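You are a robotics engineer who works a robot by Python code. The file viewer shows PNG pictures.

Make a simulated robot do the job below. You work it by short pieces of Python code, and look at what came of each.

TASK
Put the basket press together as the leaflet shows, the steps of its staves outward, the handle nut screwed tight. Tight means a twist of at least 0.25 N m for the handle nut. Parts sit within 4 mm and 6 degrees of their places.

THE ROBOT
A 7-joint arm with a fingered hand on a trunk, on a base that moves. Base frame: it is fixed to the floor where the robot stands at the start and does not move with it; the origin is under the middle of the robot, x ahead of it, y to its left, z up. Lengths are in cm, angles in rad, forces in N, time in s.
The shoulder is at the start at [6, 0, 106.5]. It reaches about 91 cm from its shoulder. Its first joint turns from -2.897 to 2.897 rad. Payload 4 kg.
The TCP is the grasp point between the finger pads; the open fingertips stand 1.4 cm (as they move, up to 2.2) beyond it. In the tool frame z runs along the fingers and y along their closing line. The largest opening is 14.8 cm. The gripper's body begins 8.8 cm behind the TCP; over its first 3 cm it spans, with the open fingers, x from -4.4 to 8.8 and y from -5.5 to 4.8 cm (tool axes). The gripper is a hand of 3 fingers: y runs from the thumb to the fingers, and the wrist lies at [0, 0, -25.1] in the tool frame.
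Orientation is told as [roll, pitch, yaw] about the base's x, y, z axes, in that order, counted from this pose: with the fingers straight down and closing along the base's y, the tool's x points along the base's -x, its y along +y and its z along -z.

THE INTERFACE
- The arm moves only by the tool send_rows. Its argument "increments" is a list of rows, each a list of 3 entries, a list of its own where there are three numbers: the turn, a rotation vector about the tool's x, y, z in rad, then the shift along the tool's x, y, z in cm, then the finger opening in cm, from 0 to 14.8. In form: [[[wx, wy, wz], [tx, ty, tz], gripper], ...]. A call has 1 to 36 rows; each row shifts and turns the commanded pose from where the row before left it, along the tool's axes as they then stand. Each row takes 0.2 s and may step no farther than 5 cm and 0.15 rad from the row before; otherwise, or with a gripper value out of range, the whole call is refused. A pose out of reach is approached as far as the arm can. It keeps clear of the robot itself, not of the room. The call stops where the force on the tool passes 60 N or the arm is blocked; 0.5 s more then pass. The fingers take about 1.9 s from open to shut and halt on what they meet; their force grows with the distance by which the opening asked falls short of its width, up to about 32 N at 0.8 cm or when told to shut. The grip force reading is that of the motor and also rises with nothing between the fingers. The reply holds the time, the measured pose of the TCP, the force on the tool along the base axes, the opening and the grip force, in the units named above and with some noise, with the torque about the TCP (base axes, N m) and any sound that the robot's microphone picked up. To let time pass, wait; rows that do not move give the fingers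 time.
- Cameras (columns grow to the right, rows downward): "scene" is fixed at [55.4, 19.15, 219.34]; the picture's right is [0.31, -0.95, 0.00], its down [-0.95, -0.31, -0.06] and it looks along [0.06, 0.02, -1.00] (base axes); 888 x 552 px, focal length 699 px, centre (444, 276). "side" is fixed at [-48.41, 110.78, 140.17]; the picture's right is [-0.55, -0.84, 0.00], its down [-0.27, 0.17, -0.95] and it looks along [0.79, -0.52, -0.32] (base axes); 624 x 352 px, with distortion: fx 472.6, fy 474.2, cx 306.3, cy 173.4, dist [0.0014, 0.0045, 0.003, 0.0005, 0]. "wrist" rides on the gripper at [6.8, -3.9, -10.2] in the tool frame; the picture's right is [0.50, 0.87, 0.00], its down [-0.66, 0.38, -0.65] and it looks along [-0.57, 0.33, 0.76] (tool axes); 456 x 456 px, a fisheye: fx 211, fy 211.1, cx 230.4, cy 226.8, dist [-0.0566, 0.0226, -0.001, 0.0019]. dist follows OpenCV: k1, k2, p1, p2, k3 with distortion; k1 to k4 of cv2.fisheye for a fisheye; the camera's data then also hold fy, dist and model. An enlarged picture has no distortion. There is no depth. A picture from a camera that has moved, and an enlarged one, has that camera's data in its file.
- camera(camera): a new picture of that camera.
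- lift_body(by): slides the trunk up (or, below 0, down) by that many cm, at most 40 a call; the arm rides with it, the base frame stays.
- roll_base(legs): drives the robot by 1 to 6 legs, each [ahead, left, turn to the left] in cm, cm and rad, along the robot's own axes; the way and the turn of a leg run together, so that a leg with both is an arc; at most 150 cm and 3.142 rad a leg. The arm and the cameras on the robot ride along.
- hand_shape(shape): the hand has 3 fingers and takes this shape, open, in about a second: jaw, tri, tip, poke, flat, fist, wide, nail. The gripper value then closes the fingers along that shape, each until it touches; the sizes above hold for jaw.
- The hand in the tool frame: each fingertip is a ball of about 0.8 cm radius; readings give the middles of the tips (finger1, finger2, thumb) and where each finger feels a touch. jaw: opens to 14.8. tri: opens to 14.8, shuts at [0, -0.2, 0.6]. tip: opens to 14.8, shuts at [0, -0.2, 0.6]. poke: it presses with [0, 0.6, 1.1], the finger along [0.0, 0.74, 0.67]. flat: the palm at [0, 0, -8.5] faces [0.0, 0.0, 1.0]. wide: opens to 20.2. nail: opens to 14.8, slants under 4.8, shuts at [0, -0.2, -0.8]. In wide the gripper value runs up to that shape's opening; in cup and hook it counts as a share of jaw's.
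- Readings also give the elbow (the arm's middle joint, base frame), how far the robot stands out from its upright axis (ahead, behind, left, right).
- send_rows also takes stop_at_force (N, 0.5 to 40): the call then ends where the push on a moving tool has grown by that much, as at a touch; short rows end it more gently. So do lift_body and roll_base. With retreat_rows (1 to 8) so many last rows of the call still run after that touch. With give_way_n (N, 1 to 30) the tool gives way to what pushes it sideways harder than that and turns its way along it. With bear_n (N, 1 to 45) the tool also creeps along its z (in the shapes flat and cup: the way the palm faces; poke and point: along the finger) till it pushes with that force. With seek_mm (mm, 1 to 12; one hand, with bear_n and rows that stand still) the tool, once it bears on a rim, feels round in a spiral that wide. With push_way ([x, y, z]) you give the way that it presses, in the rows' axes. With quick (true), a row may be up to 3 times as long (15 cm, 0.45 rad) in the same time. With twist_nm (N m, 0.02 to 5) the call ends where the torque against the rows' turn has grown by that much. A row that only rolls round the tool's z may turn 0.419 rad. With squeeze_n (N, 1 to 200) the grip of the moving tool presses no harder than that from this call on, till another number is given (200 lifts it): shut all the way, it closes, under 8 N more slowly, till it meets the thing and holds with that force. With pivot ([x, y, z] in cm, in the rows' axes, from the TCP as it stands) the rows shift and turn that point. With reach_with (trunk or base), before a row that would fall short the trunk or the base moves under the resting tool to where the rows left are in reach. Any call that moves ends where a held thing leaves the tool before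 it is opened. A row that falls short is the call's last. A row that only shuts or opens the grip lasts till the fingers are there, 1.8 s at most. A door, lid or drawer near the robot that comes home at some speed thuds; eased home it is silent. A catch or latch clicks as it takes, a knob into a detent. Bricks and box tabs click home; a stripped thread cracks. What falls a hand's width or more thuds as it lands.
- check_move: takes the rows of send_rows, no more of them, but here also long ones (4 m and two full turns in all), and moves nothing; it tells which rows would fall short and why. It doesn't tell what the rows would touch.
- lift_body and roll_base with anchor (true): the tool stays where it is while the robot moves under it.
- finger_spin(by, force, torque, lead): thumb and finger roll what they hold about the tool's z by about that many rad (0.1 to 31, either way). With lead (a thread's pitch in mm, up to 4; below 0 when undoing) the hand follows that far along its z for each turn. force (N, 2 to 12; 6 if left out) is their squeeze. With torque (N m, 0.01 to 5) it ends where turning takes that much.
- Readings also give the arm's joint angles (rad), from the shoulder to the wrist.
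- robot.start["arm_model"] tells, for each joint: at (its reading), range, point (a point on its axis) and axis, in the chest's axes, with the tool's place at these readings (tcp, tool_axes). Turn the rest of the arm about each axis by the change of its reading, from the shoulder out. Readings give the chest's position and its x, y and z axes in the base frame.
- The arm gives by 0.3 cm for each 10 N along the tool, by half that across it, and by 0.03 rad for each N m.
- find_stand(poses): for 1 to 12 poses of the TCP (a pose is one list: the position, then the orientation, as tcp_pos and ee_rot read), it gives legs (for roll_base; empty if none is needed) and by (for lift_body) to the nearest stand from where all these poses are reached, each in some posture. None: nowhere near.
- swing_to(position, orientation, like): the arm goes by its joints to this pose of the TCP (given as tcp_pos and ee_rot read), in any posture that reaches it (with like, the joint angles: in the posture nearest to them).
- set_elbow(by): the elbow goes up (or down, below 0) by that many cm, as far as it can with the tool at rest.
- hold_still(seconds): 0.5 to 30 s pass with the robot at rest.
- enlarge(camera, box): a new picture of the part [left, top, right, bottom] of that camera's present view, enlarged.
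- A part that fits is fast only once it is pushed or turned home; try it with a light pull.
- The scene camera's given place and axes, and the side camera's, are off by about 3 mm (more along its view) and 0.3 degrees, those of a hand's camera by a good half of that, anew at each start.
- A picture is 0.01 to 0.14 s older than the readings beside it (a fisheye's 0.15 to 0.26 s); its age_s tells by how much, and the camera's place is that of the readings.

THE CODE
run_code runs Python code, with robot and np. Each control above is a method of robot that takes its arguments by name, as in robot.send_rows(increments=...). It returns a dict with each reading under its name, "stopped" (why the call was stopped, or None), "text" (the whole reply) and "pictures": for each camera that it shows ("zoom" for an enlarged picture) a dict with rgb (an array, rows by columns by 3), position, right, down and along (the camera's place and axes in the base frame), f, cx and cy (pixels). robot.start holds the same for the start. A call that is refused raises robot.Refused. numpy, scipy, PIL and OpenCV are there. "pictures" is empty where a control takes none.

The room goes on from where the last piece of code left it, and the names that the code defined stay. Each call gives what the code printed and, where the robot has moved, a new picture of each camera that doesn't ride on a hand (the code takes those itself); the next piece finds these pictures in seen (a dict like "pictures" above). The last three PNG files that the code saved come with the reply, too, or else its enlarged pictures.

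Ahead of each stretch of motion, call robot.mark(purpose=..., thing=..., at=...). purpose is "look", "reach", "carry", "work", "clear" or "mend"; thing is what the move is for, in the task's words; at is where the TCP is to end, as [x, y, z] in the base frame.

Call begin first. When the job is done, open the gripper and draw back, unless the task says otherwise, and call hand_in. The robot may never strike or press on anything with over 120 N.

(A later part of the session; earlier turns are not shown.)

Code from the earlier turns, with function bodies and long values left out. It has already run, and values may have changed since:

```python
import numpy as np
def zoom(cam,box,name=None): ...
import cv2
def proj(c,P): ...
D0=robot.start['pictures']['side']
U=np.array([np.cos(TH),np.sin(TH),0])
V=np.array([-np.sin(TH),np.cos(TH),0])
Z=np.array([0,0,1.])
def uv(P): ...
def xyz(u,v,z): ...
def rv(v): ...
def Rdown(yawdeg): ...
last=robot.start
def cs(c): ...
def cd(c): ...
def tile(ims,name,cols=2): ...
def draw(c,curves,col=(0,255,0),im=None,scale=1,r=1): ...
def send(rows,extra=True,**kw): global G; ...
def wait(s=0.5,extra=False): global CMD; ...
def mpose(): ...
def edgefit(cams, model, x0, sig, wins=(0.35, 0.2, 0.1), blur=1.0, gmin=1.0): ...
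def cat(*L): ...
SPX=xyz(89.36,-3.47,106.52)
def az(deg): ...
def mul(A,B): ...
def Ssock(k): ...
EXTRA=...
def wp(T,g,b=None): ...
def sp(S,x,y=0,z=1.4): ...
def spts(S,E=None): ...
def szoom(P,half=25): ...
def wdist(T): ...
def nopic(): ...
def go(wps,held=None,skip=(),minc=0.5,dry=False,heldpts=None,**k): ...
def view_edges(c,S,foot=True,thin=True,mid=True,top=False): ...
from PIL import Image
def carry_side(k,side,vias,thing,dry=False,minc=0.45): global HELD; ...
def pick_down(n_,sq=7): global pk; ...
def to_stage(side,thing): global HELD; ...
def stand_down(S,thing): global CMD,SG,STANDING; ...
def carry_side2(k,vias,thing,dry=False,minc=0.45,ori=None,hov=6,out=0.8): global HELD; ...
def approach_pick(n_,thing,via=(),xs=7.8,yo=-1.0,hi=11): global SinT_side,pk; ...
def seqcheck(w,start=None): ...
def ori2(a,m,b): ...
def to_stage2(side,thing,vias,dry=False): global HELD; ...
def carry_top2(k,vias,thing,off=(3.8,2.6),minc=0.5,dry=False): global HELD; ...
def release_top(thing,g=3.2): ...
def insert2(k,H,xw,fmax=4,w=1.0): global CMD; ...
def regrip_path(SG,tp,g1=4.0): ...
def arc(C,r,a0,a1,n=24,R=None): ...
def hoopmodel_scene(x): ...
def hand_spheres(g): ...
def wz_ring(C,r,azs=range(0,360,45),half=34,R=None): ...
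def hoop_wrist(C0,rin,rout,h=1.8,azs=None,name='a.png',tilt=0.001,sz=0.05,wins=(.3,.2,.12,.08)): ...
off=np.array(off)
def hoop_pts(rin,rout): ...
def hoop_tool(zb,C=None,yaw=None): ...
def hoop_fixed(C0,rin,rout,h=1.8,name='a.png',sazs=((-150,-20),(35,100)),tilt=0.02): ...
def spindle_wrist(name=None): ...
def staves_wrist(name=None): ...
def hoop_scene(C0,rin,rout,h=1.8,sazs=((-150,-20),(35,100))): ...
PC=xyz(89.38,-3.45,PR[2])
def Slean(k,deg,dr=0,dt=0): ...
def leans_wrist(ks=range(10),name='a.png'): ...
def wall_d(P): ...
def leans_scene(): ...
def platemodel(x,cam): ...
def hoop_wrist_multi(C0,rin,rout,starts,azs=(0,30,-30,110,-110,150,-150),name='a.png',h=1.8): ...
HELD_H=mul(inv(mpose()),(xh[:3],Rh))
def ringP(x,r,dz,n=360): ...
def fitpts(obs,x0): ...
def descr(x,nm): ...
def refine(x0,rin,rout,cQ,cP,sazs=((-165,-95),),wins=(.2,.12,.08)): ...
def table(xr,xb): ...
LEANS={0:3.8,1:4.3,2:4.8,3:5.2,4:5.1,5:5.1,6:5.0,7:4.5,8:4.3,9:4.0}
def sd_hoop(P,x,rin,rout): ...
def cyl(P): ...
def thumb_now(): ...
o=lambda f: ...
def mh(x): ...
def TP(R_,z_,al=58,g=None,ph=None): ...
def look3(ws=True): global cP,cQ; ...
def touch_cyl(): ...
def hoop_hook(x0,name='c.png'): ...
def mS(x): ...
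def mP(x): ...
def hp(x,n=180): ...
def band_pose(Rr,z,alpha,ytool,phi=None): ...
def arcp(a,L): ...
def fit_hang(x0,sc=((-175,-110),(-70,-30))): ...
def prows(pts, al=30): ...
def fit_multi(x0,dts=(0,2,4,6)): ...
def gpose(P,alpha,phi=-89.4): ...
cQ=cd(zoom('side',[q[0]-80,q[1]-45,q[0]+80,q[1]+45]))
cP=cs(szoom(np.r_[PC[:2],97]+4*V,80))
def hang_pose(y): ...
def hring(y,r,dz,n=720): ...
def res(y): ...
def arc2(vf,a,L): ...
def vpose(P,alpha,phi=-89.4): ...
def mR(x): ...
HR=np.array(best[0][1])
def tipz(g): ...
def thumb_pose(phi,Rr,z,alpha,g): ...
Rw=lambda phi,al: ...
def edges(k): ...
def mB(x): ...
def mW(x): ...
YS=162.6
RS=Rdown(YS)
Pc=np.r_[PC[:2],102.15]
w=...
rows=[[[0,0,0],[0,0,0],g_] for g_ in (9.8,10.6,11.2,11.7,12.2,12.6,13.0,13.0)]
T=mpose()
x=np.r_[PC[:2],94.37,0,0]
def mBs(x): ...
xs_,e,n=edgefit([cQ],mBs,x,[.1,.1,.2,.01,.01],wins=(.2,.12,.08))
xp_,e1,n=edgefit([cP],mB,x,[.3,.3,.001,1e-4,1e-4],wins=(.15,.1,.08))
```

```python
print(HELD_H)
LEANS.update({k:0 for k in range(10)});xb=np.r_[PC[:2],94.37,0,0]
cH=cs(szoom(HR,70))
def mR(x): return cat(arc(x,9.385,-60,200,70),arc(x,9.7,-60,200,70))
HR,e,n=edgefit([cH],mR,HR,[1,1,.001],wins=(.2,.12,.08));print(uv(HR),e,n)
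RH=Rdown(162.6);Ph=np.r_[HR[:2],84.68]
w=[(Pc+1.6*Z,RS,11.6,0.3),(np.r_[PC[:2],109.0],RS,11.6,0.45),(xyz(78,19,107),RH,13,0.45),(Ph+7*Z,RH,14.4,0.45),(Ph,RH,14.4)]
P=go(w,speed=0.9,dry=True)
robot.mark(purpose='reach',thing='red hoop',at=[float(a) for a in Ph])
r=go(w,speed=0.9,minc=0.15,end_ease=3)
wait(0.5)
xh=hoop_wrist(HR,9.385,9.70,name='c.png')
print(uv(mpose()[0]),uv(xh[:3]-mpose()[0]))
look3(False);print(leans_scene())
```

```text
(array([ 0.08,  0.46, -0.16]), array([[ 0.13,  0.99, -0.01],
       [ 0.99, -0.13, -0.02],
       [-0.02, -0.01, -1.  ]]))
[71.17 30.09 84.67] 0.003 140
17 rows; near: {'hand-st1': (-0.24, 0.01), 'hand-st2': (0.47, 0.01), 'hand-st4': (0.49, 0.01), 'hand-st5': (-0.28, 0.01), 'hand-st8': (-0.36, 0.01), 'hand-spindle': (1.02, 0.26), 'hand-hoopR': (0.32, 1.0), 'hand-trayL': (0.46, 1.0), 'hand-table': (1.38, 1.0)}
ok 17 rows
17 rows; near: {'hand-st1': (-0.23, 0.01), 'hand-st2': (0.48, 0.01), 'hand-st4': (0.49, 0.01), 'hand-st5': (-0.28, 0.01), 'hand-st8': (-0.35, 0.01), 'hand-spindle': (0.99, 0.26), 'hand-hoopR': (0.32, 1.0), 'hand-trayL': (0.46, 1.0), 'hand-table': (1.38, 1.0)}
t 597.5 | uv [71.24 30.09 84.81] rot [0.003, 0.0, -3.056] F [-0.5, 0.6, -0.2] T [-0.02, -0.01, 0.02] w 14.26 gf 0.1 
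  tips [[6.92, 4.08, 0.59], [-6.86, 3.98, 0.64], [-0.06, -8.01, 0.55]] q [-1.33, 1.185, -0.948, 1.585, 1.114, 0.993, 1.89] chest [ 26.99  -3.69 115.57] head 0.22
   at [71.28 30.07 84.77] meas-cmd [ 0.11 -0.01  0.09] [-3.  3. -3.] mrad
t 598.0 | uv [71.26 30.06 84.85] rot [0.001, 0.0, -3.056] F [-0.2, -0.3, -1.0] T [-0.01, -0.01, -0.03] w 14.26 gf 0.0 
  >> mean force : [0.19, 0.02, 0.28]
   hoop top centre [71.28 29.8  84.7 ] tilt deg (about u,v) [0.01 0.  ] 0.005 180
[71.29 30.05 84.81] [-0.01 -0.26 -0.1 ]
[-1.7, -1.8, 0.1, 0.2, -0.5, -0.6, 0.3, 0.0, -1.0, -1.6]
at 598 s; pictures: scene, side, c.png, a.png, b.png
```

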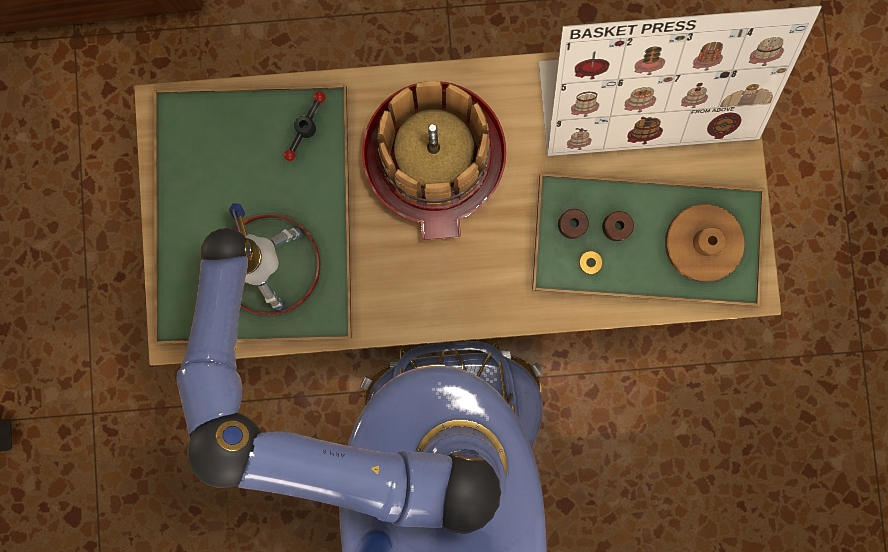

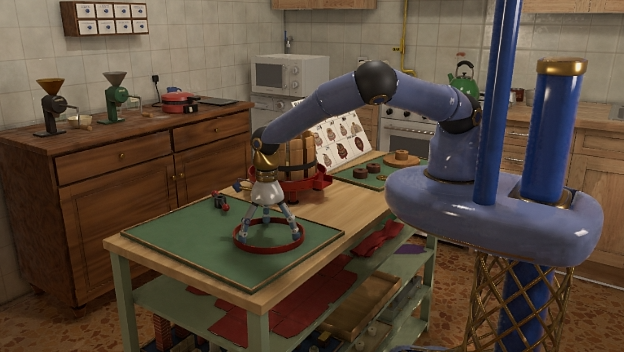

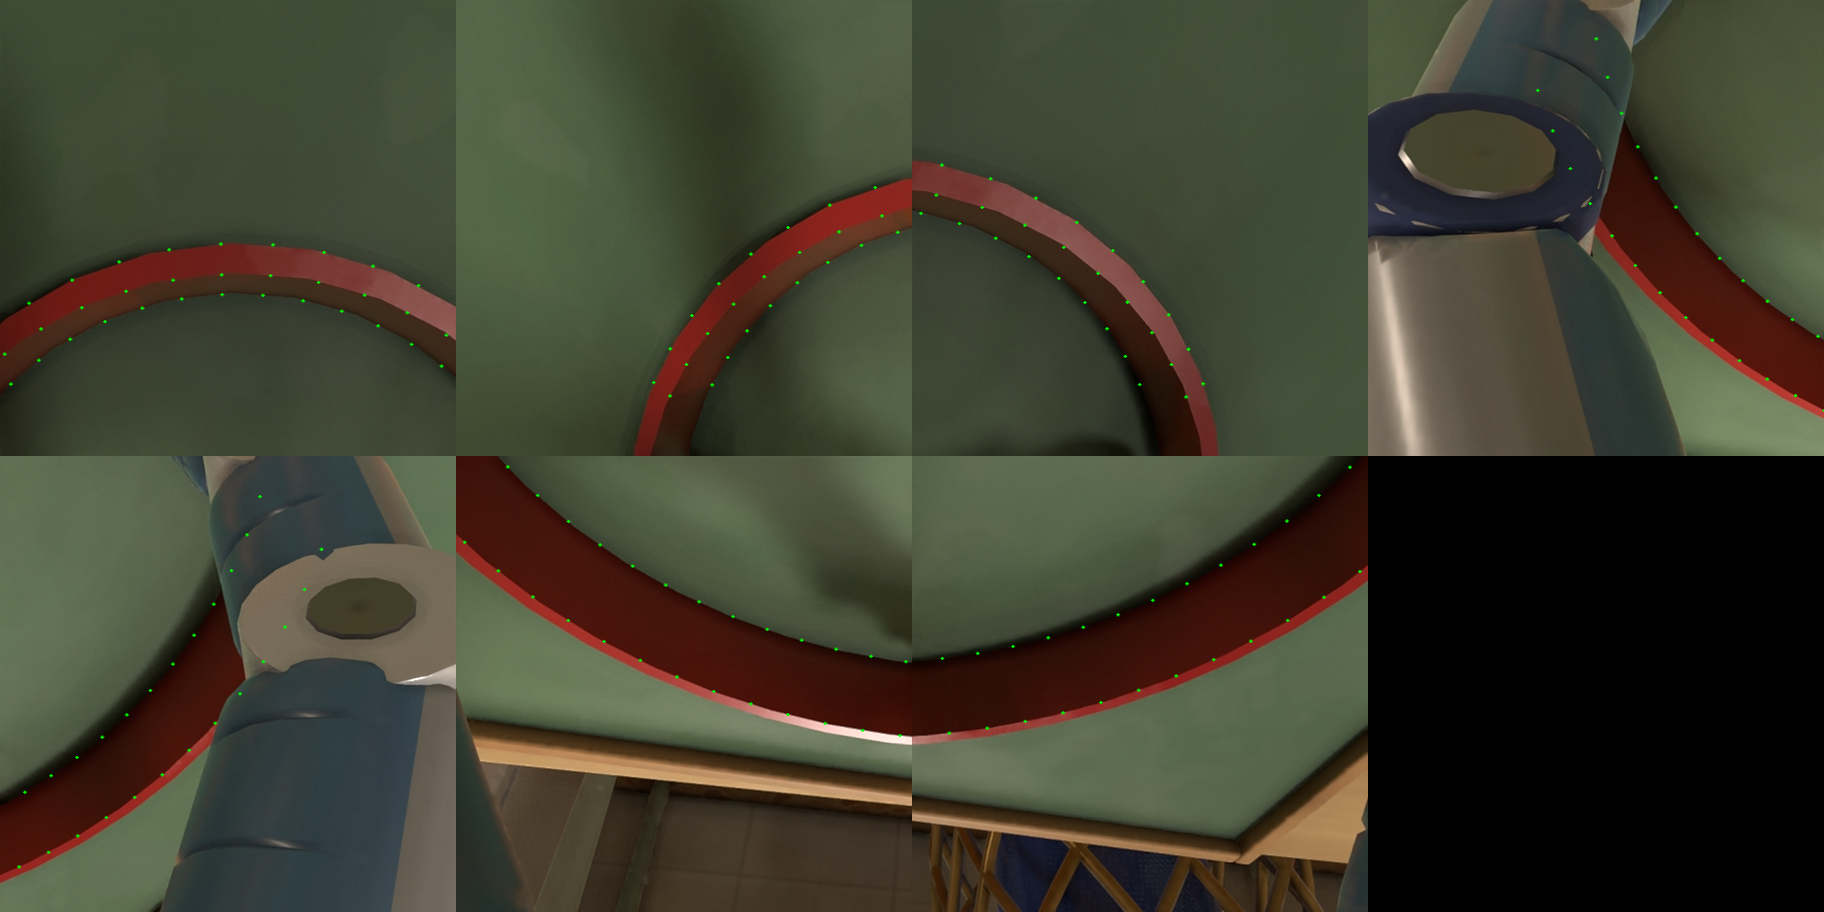

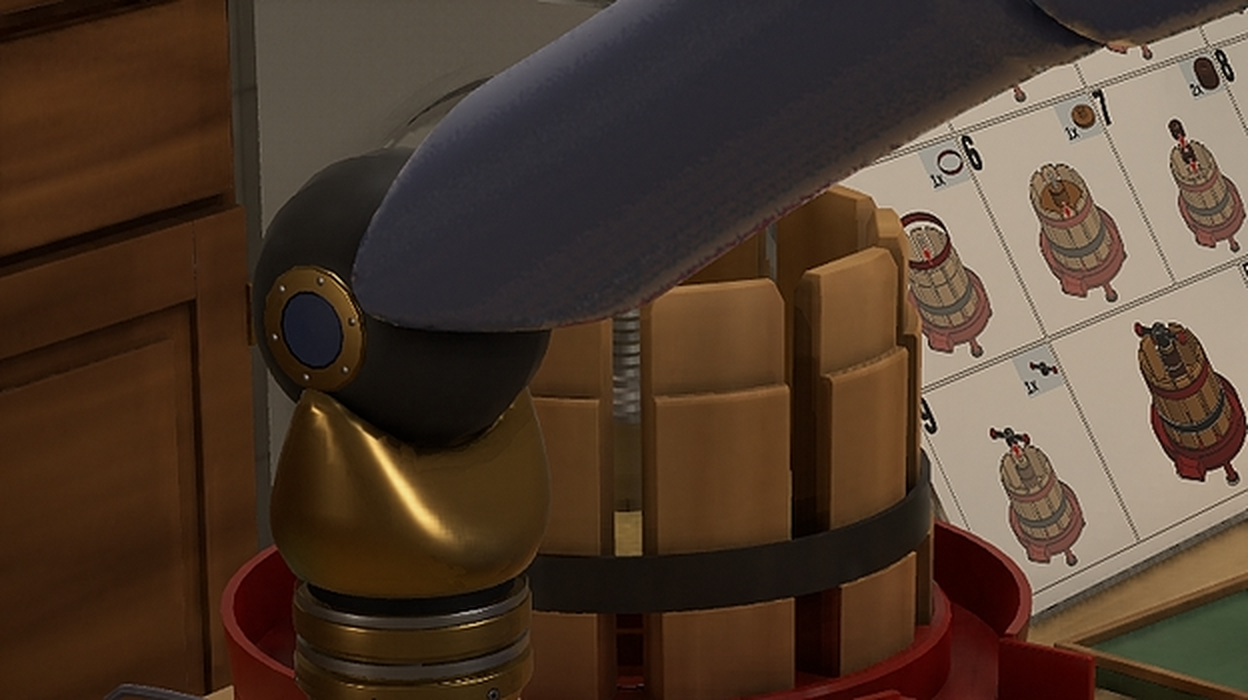

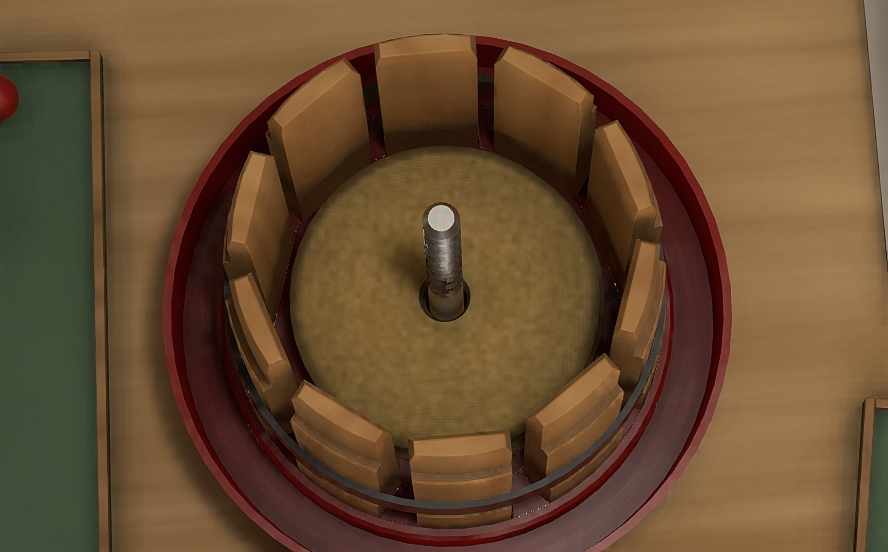

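```python
print(np.round([off[k] for k in range(10)],2))
tl=[]
for k in range(10):
    S=Ssock(k);c=cs(szoom(sp(S,14.6),12));E=view_edges(c,S,foot=False,mid=False,top=True)
    tl.append(cv2.resize(draw(c,[spts(S,E)]),(444,276)))
tile(tl,'a.png',4)
```

```text
[[ 0.    0.02 -0.01]
 [-0.    0.07 -0.12]
 [-0.    0.11 -0.05]
 [-0.   -0.05  0.03]
 [ 0.   -0.02 -0.  ]
 [-0.   -0.08  0.11]
 [-0.   -0.12  0.03]
 [ 0.    0.   -0.04]
 [ 0.    0.06 -0.02]
 [ 0.    0.06 -0.04]]
at 598 s; pictures: a.png
```

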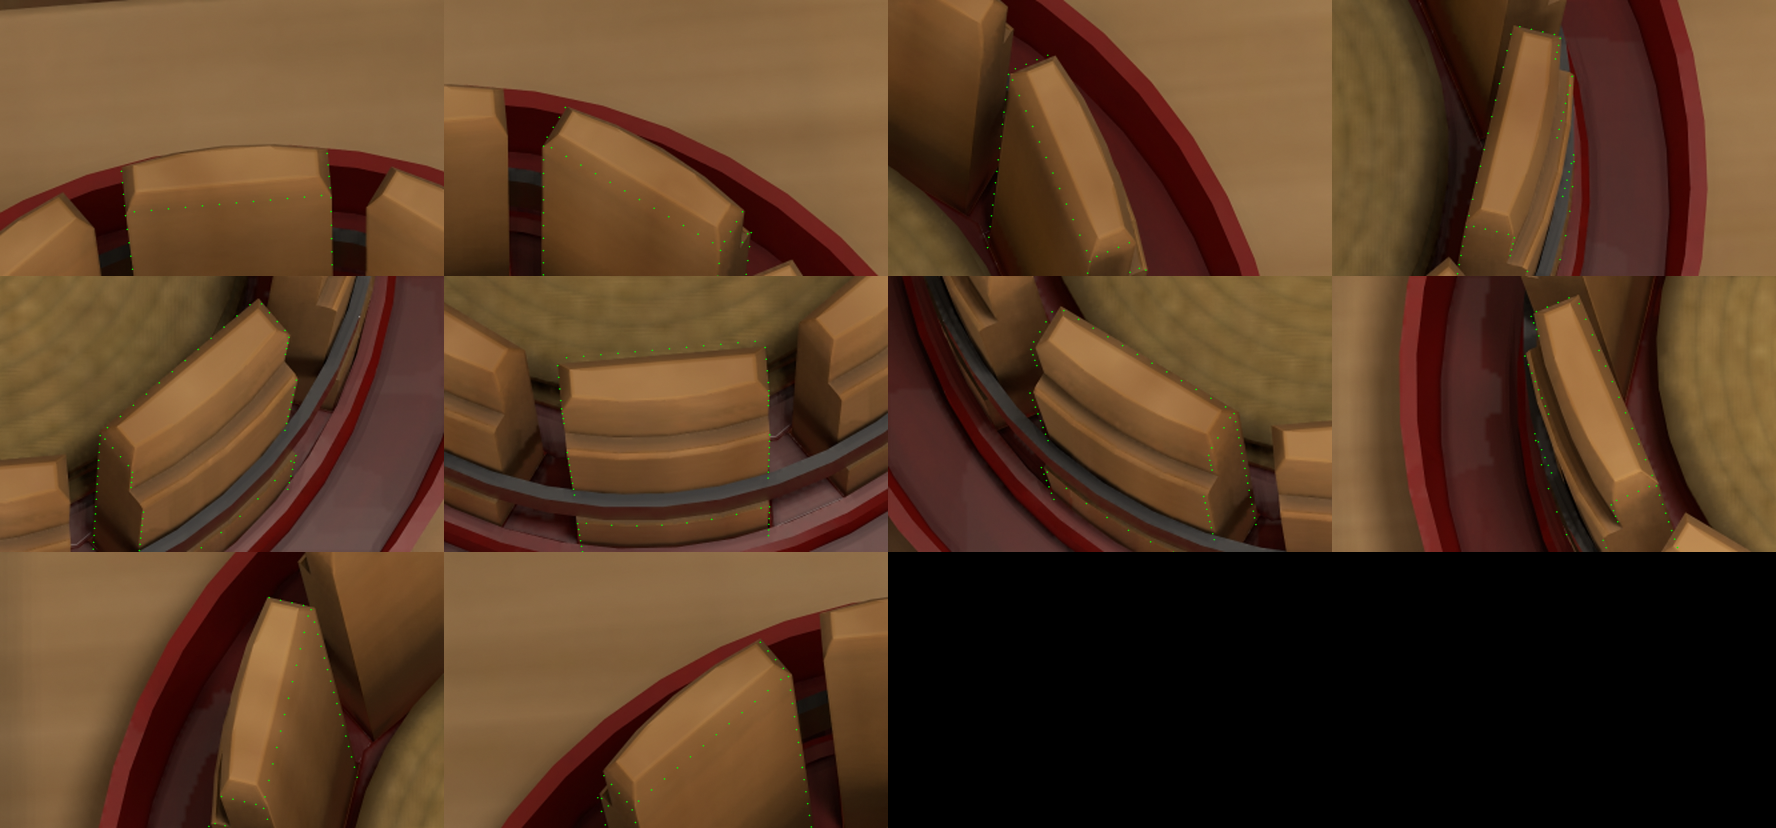

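```python
p,R=mpose();d=R.T@(np.r_[xh[:2],xh[2]-0.10]-p);print(d)
rows=[[[0,0,0],d.tolist(),14.8],[[0,0,0],[0,0,0],15.3],[[0,0,0],[0,0,0],15.8],[[0,0,0],[0,0,0],16.25],[[0,0,0],[0,0,0],16.25]]
r=send(rows,squeeze_n=12)
T=mpose();print(last['fingertips'],last.get('touch'),uv(T[0]))
xh=hoop_wrist(xh[:3],9.385,9.70,name='c.png');T=mpose();print('hoop in tool',T[1].T@(xh[:3]-T[0]))
```

```text
[0.06 0.25 0.2 ]
t 605.0 | uv [71.14 29.92 84.62] rot [0.001, 0.002, -3.056] F [-0.9, 0.7, -0.9] T [0.02, -0.07, 0.03] w 15.99 gf 0.0 
  tips [[7.4, 4.31, 0.29], [-7.5, 4.3, 0.25], [0.01, -8.7, 0.26]] q [-1.33, 1.185, -0.942, 1.599, 1.119, 0.983, 1.878] chest [ 27.    -3.69 115.57] head 0.22
  >> mean force : [0.24, -0.31, -0.29]
  >> touch : [[7.91, 5.08, 0.12], [-7.85, 5.01, 0.08], [0.17, -9.42, 0.14]]
   at [71.14 29.96 84.6 ] meas-cmd [-0.07  0.13  0.08] [-0. -2. -2.] mrad
[[7.4, 4.31, 0.29], [-7.5, 4.3, 0.25], [0.01, -8.7, 0.26]] [[7.91, 5.08, 0.12], [-7.85, 5.01, 0.08], [0.17, -9.42, 0.14]] [71.14 29.96 84.6 ]
   hoop top centre [71.19 29.97 84.75] tilt deg (about u,v) [0. 0.] 0.004 178
hoop in tool [ 0.05 -0.03 -0.16]
at 605 s; pictures: scene, side, c.png
```

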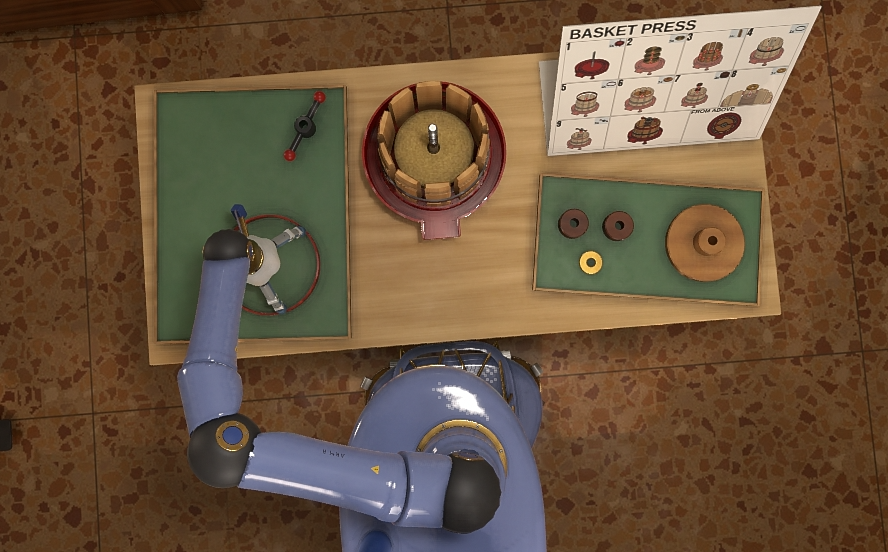

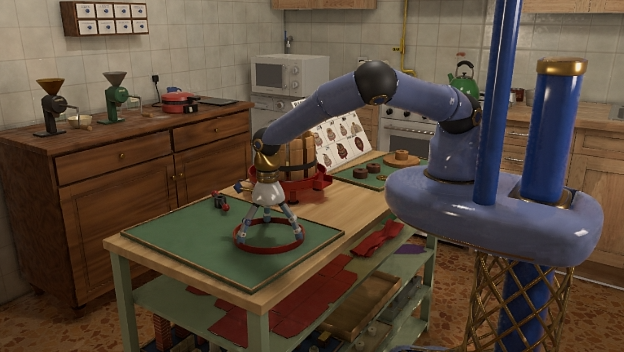

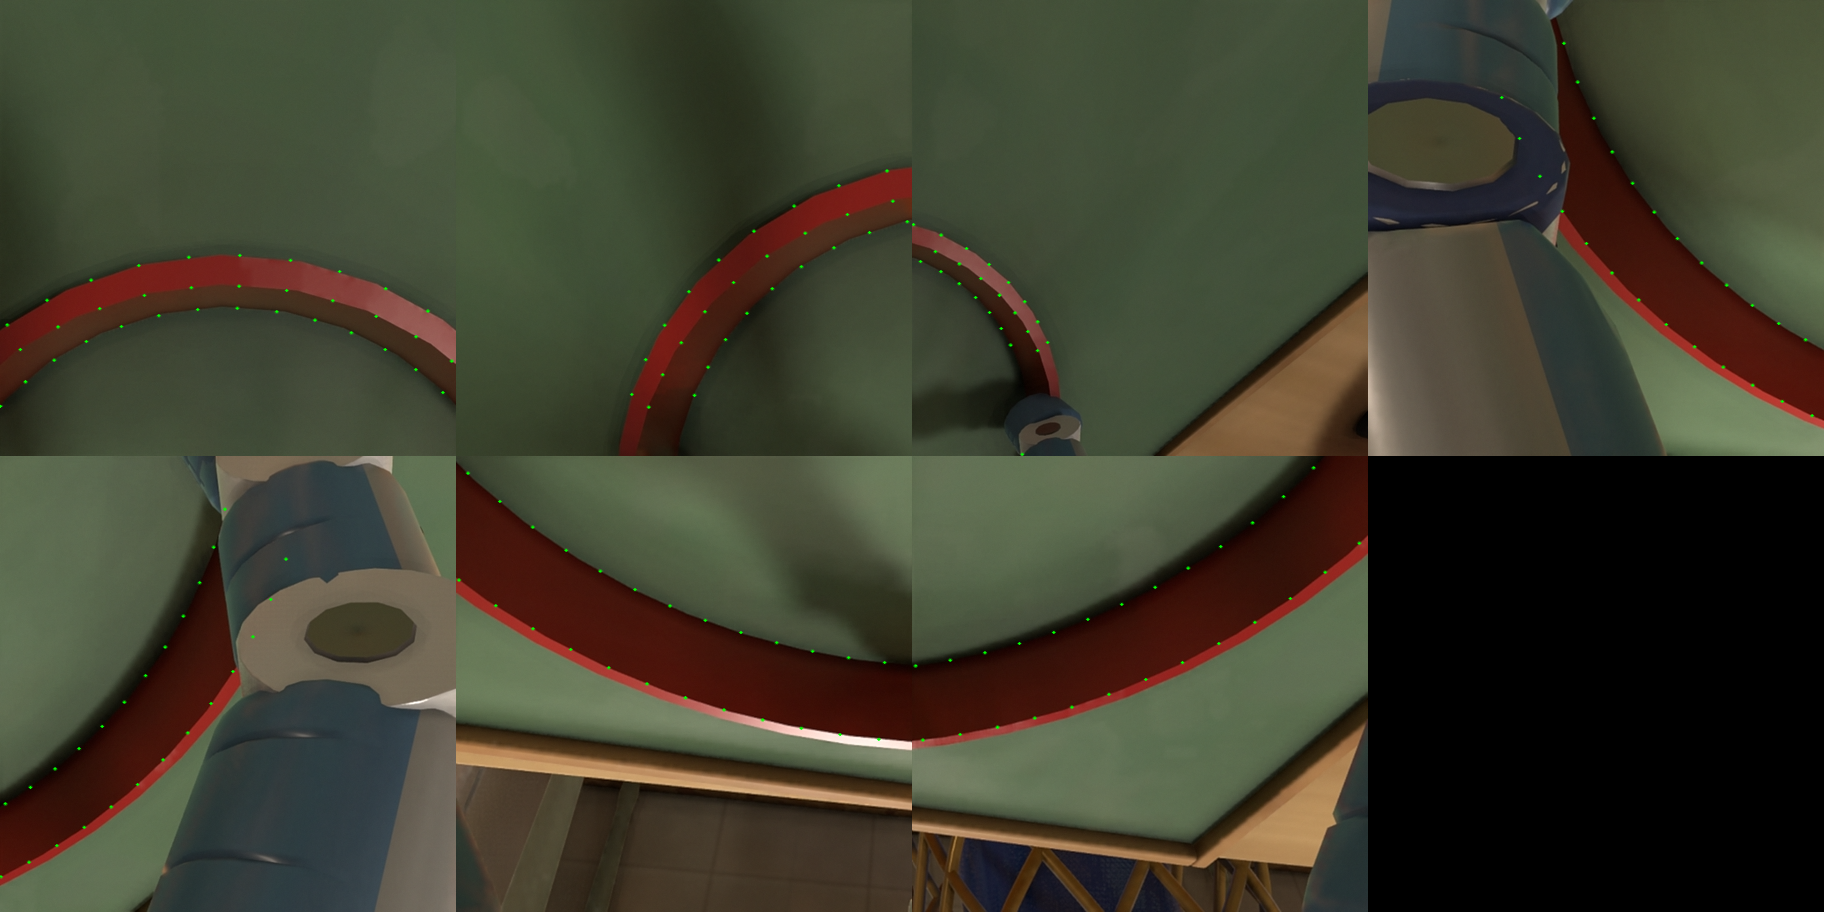

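```python
T=mpose();HELD_H=(T[1].T@(xh[:3]-T[0]),T[1].T.copy());EXTRA.pop('hoopR',None)
HP=np.vstack([arc(np.r_[0,0,dz],r_,0,360,48)[0] for r_,dz in ((9.385,-1.8),(9.7,-1.8),(9.7,0))])
TH_=hoop_tool(103.3)
w=[(T[0]+6*Z,T[1],16.25,0.4),(xyz(76,21,104.5),TH_[1],16.25,0.45),(xyz(84,7.5,109.8),TH_[1],16.25,0.45),(TH_[0]+4.6*Z,TH_[1],16.25,0.4),(TH_[0],TH_[1],16.25)]
P=go(w,held=HELD_H,heldpts=HP,speed=0.8,end_ease=3,dry=True)
robot.mark(purpose='carry',thing='red hoop',at=[float(a) for a in TH_[0]])
r=go(w,held=HELD_H,heldpts=HP,speed=0.8,end_ease=3,minc=0.3)
wait(0.5)
T=mpose();print(last['fingertips'],last.get('touch'))
xh=hoop_wrist(mul(T,HELD_H)[0],9.385,9.70,name='c.png',tilt=0.02,sz=0.3);print('hoop in tool',T[1].T@(xh[:3]-T[0]))
sp_=spindle_wrist()
look3(False)
```

```text
18 rows; near: {'held-table': (1.22, 0.01), 'hand-trayL': (0.97, 0.01), 'held-trayL': (0.3, 0.01), 'held-spindle': (1.33, 0.69), 'held-st0': (0.73, 1.0), 'held-st1': (0.73, 1.0), 'held-st2': (0.73, 1.0), 'held-st3': (0.73, 1.0), 'held-st4': (0.73, 1.0), 'held-st5': (0.73, 1.0), 'held-st6': (0.73, 1.0), 'held-st7': (0.73, 1.0), 'held-st8': (0.73, 1.0), 'held-st9': (0.73, 1.0), 'hand-st5': (1.41, 1.0), 'hand-st8': (1.39, 1.0), 'hand-st1': (1.42, 1.0)}
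ok 18 rows
18 rows; near: {'held-table': (1.22, 0.01), 'hand-trayL': (0.97, 0.01), 'held-trayL': (0.3, 0.01), 'held-spindle': (1.33, 0.69), 'held-st0': (0.73, 1.0), 'held-st1': (0.73, 1.0), 'held-st2': (0.73, 1.0), 'held-st3': (0.73, 1.0), 'held-st4': (0.73, 1.0), 'held-st5': (0.73, 1.0), 'held-st6': (0.73, 1.0), 'held-st7': (0.73, 1.0), 'held-st8': (0.73, 1.0), 'held-st9': (0.73, 1.0), 'hand-st5': (1.41, 1.0), 'hand-st8': (1.39, 1.0), 'hand-st1': (1.42, 1.0)}
t 609.0 | uv [ 89.4   -3.44 104.82] rot [0.001, -0.001, -3.054] F [-0.3, 0.3, -1.7] T [-0.03, -0.02, 0.0] w 16.11 gf 0.0 
  tips [[7.73, 4.44, 0.16], [-7.65, 4.47, 0.23], [-0.08, -8.27, 0.39]] q [-0.548, 0.977, -1.098, 1.225, 0.846, 1.403, 1.412] chest [ 26.93  -3.81 115.49] head 0.22
  >> touch : [[8.41, 4.73, 0.0], [-8.3, 4.92, 0.05], [0.3, -9.05, 0.26]]
   at [ 89.38  -3.47 104.85] meas-cmd [ 0.06 -0.01 -0.1 ] [1. 1. 2.] mrad
t 609.5 | uv [ 89.4   -3.44 104.84] rot [0.001, -0.001, -3.054] F [-0.5, 0.4, -1.0] T [0.03, -0.01, 0.0] w 16.1 gf 0.2 
  >> mean force : [0.15, -0.09, -1.66]
  >> touch : [[8.39, 4.71, 0.08], [-8.34, 4.96, -0.01], [0.17, -9.05, 0.31]]
[[7.73, 4.44, 0.16], [-7.65, 4.47, 0.23], [-0.08, -8.27, 0.39]] [[8.39, 4.71, 0.08], [-8.34, 4.96, -0.01], [0.17, -9.05, 0.31]]
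   hoop top centre [ 89.43  -3.35 105.08] tilt deg (about u,v) [-2.72 -0.56] 0.026 173
hoop in tool [ 0.01 -0.12 -0.22]
   spindle top [ 89.34  -3.65 106.4 ] 0.005 36 vs [ 89.41  -3.46 106.4 ]
at 610 s; pictures: scene, side, c.png, a.png, b.png
```

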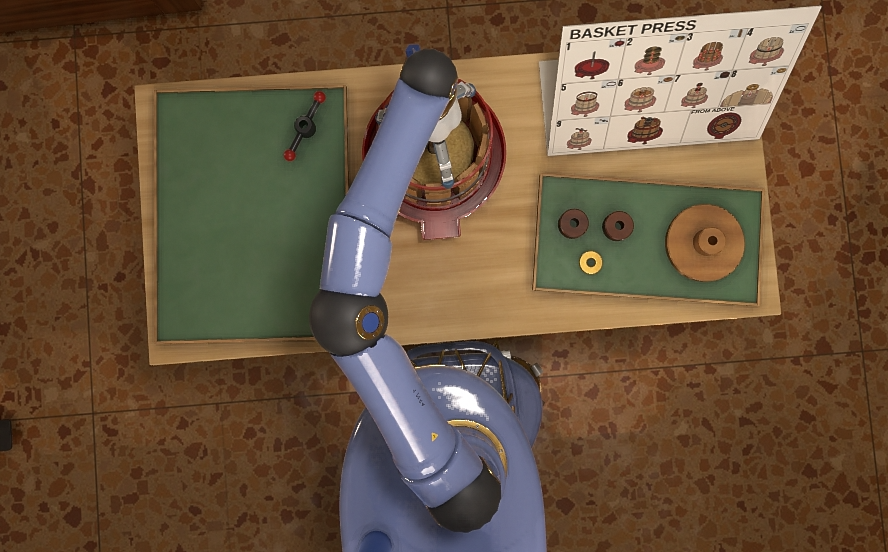

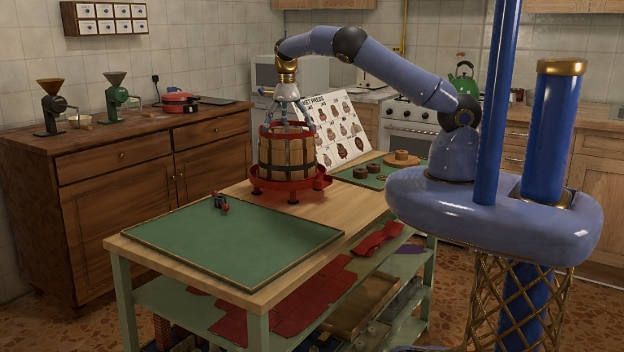

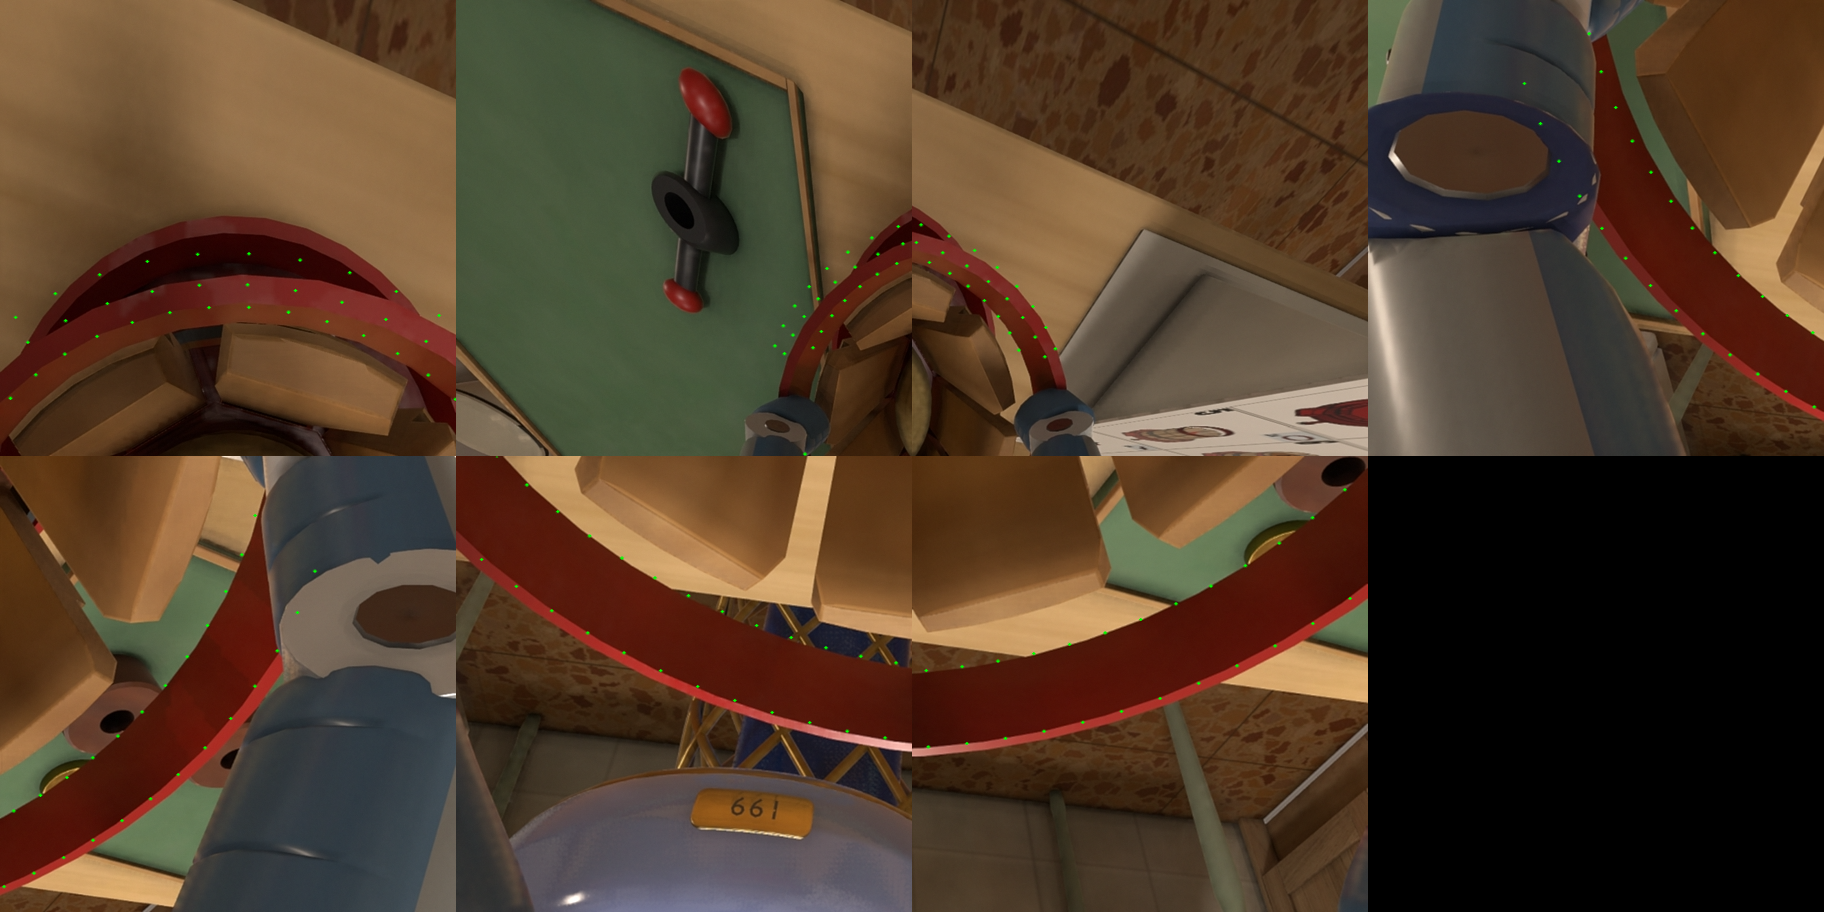

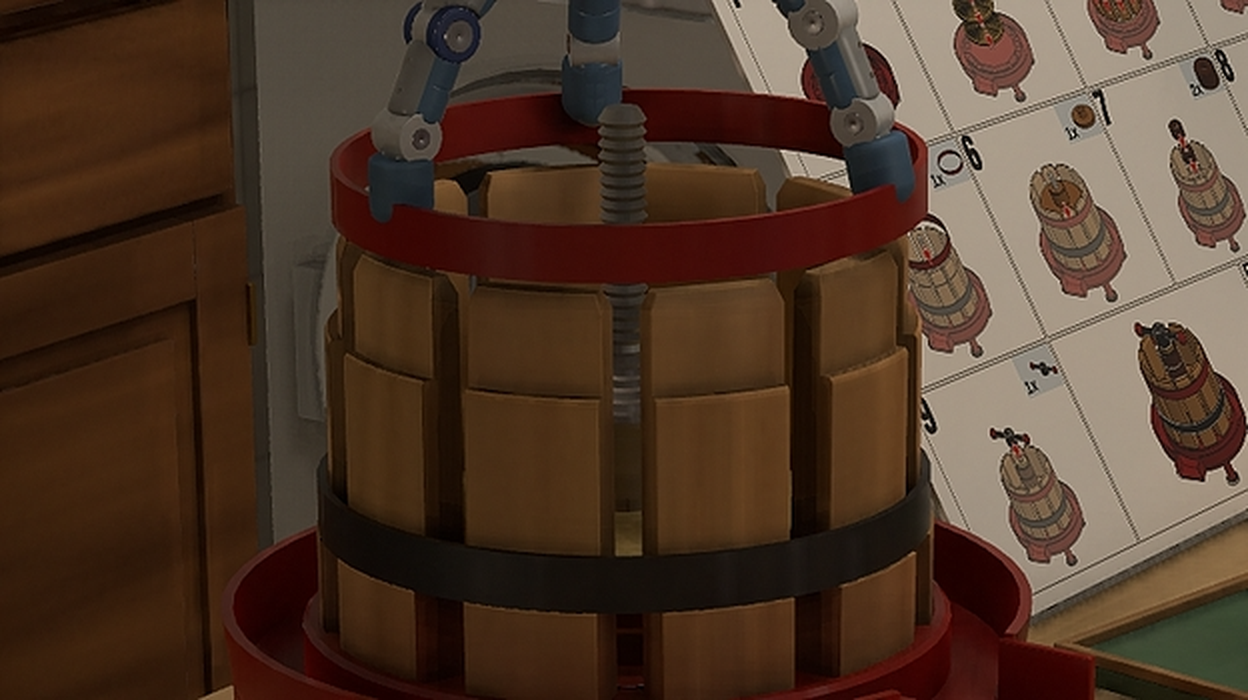

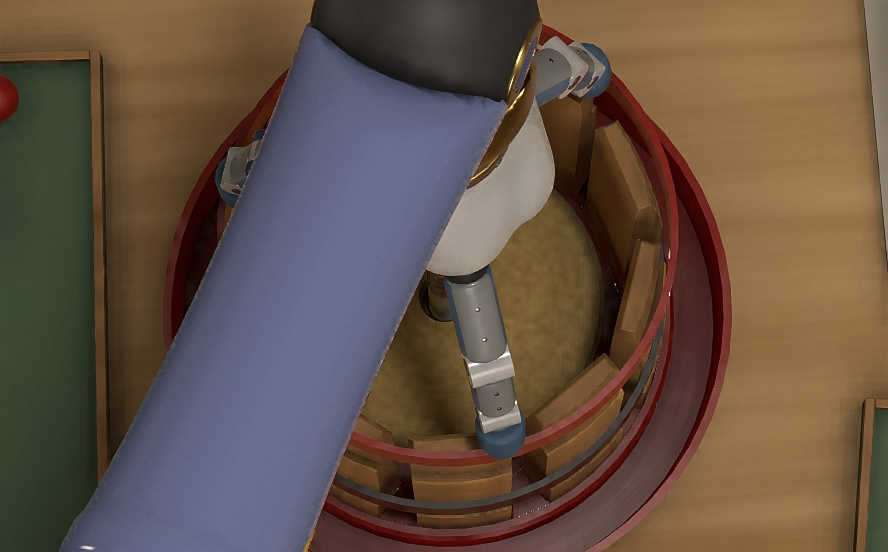

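```python
def red_meas(x0,name=True):
    q=proj(cd(D0),x0[:3]-1*Z)[0];c2=cd(zoom('side',[q[0]-40,q[1]-22,q[0]+40,q[1]+23]));c1=cs(szoom(x0[:3],66))
    def m2(x):
        R=rv(np.r_[x[3:5],0]);C=x[:3];B=C-1.8*R[:,2];L=[arc(B,9.7,45,208,60,R),arc(C,9.7,92,175,30,R),arc(C,9.385,-35,35,25,R),arc(C,9.385,-135,-65,25,R)]
        for s in (1,-1):
            p=C+9.7*az(126.5+s*86);L.append((np.array([p-t*R[:,2] for t in np.linspace(.2,1.6,12)]),np.tile(R[:,2],(12,1))))
        return cat(*L)
    def m1(x):
        R=rv(np.r_[x[3:5],0]);C=x[:3];return cat(*[arc(C,r_,a,b,n,R) for r_ in (9.385,9.7) for a,b,n in ((-158,-60,40),(160,184,12),(42,55,6))])
    x=np.array(x0)
    for it in range(3):
        x,e1,n=edgefit([c1],m1,x,[.5,.5,.001,1e-4,1e-4],wins=(.16,.1,.07));x,e2,n=edgefit([c2],m2,x,[.01,.01,.3,.03,.03],wins=(.25,.15,.08))
    xs,e3,n=edgefit([c2],m2,x,[.2,.2,.1,.01,.01],wins=(.15,.08))
    print('   res',e1,e2,e3);descr(x,'   scene+side');descr(xs,'   side only ')
    if name: Image.fromarray(draw(c2,[m2(x)[0]])).resize((1248,700)).save('a.png');Image.fromarray(draw(c1,[m1(x)[0]])).save('b.png')
    return x
T=mpose();x0=np.r_[T[0]+T[1]@[0.05,0.42,-0.12],0,0]
xr=red_meas(x0);print('in tool',T[1].T@(xr[:3]-T[0]))
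xw=hoop_wrist_multi(xr[:3]+sp_-SPX,9.385,9.70,[(0,0),(.15,0),(-.15,0),(0,.15),(0,-.15)],name='c.png');print('wrist: hoop - spindle',uv(xw-sp_),'spindle - PC',uv(SPX-PC))
```

```text
res 0.004 0.003 0.003
   scene+side bottom centre offset [-0.07 -0.29] z 103.15 tilt 0.7 low side az 74.2
   side only  bottom centre offset [-0.05 -0.32] z 103.14 tilt 0.7 low side az 73.8
in tool [ 0.02  0.26 -0.08]
[(np.float64(12.3), [89.35, -3.96, 104.99]), (np.float64(12.3), [89.35, -3.96, 104.99]), (np.float64(12.3), [89.35, -3.96, 104.99]), (np.float64(12.2), [89.35, -3.97, 104.99])]
wrist: hoop - spindle [ 0.01 -0.31 -1.42] spindle - PC [ 0.03 -0.01 17.04]
at 610 s; pictures: a.png, b.png, c.png
```

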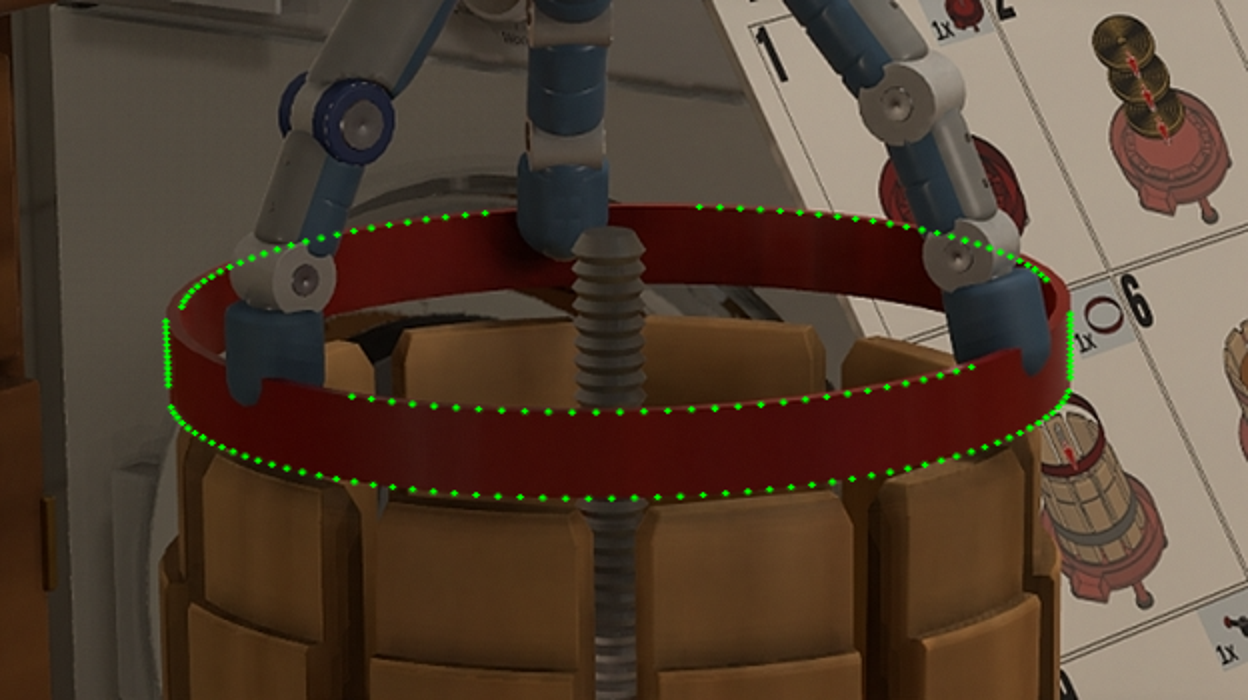

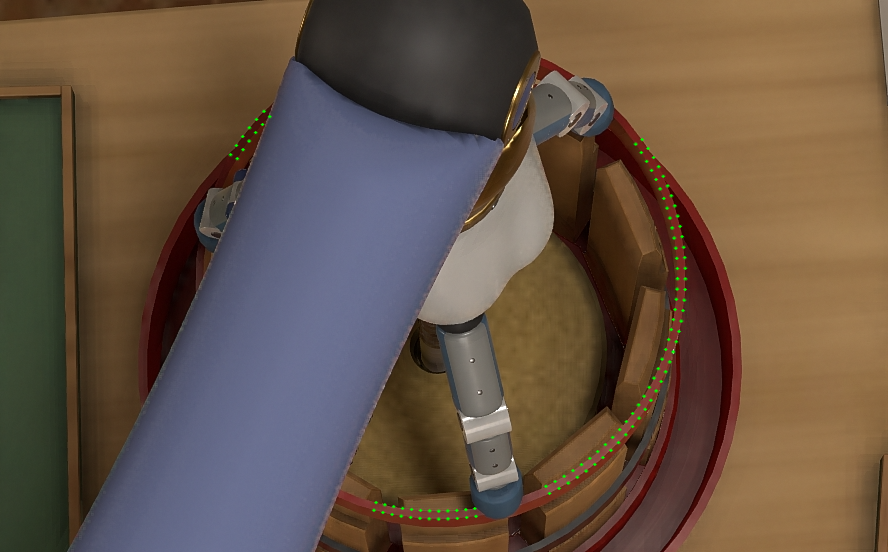

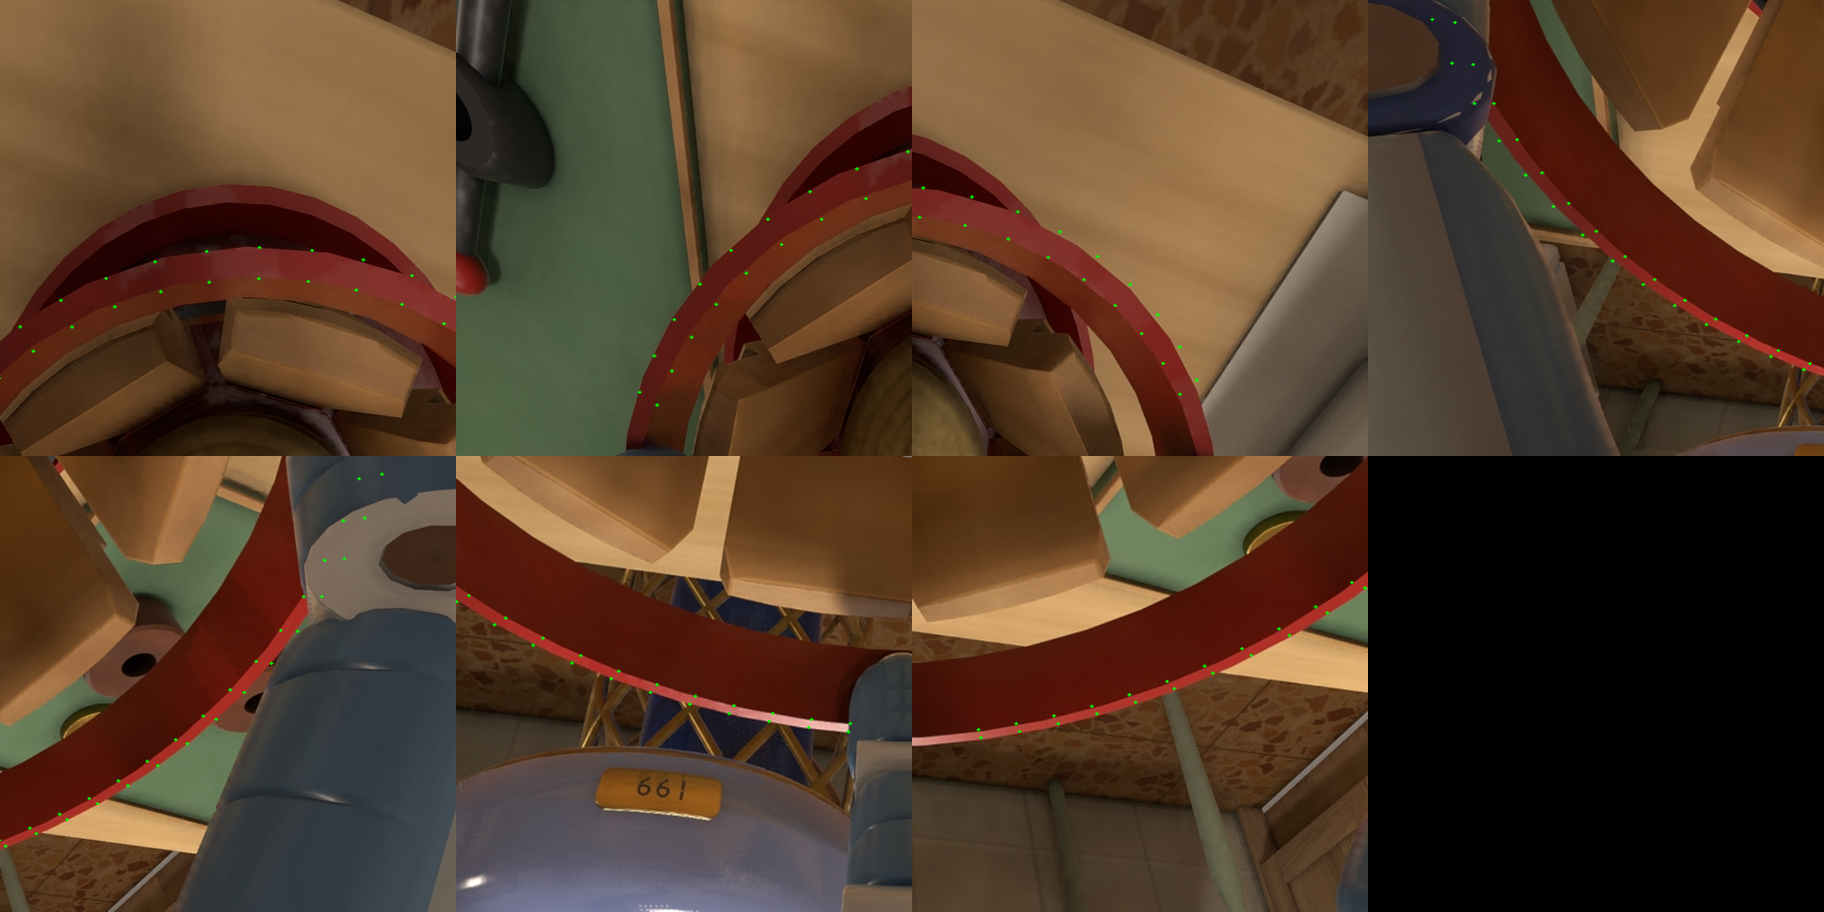

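```python
p,R=mpose()
d=R.T@(0.10*az(73)+0.02*U-0.62*Z)
rows=[[[0,0,0],(d*.5).tolist(),16.25],[[0,0,0],(d*.5).tolist(),16.25],[[0,0,0],[0,0,0],16.25],[[0,0,0],[0,0,0],15.87],[[0,0,0],[0,0,0],15.87],[[0,0,0],[0,0,0],15.87]]
robot.mark(purpose='carry',thing='red hoop',at=[float(a) for a in p+R@d])
r=send(rows,squeeze_n=200)
T=mpose();print(last['fingertips'],last.get('touch'),last['gripper_width'],last['grip_force'])
look3(False)
```

```text
t 611.4 | uv [ 89.37  -3.44 104.16] rot [0.001, -0.001, -3.054] F [-0.1, -0.1, -0.4] T [0.03, 0.01, 0.02] w 15.05 gf 0.1 | STOP: stopped in row 5: the held thing left the tool; the commanded pose is now the measured one
  tips [[7.63, 4.46, 0.25], [-7.49, 4.49, 0.26], [-0.02, -8.77, 0.29]] q [-0.548, 0.984, -1.091, 1.232, 0.85, 1.391, 1.41] chest [ 26.91  -3.82 115.49] head 0.22
  >> mean force : [-0.1, 0.12, -0.38]
[[7.63, 4.46, 0.25], [-7.49, 4.49, 0.26], [-0.02, -8.77, 0.29]] None 15.05 0.1
at 613 s; pictures: scene, side, a.png, b.png
```

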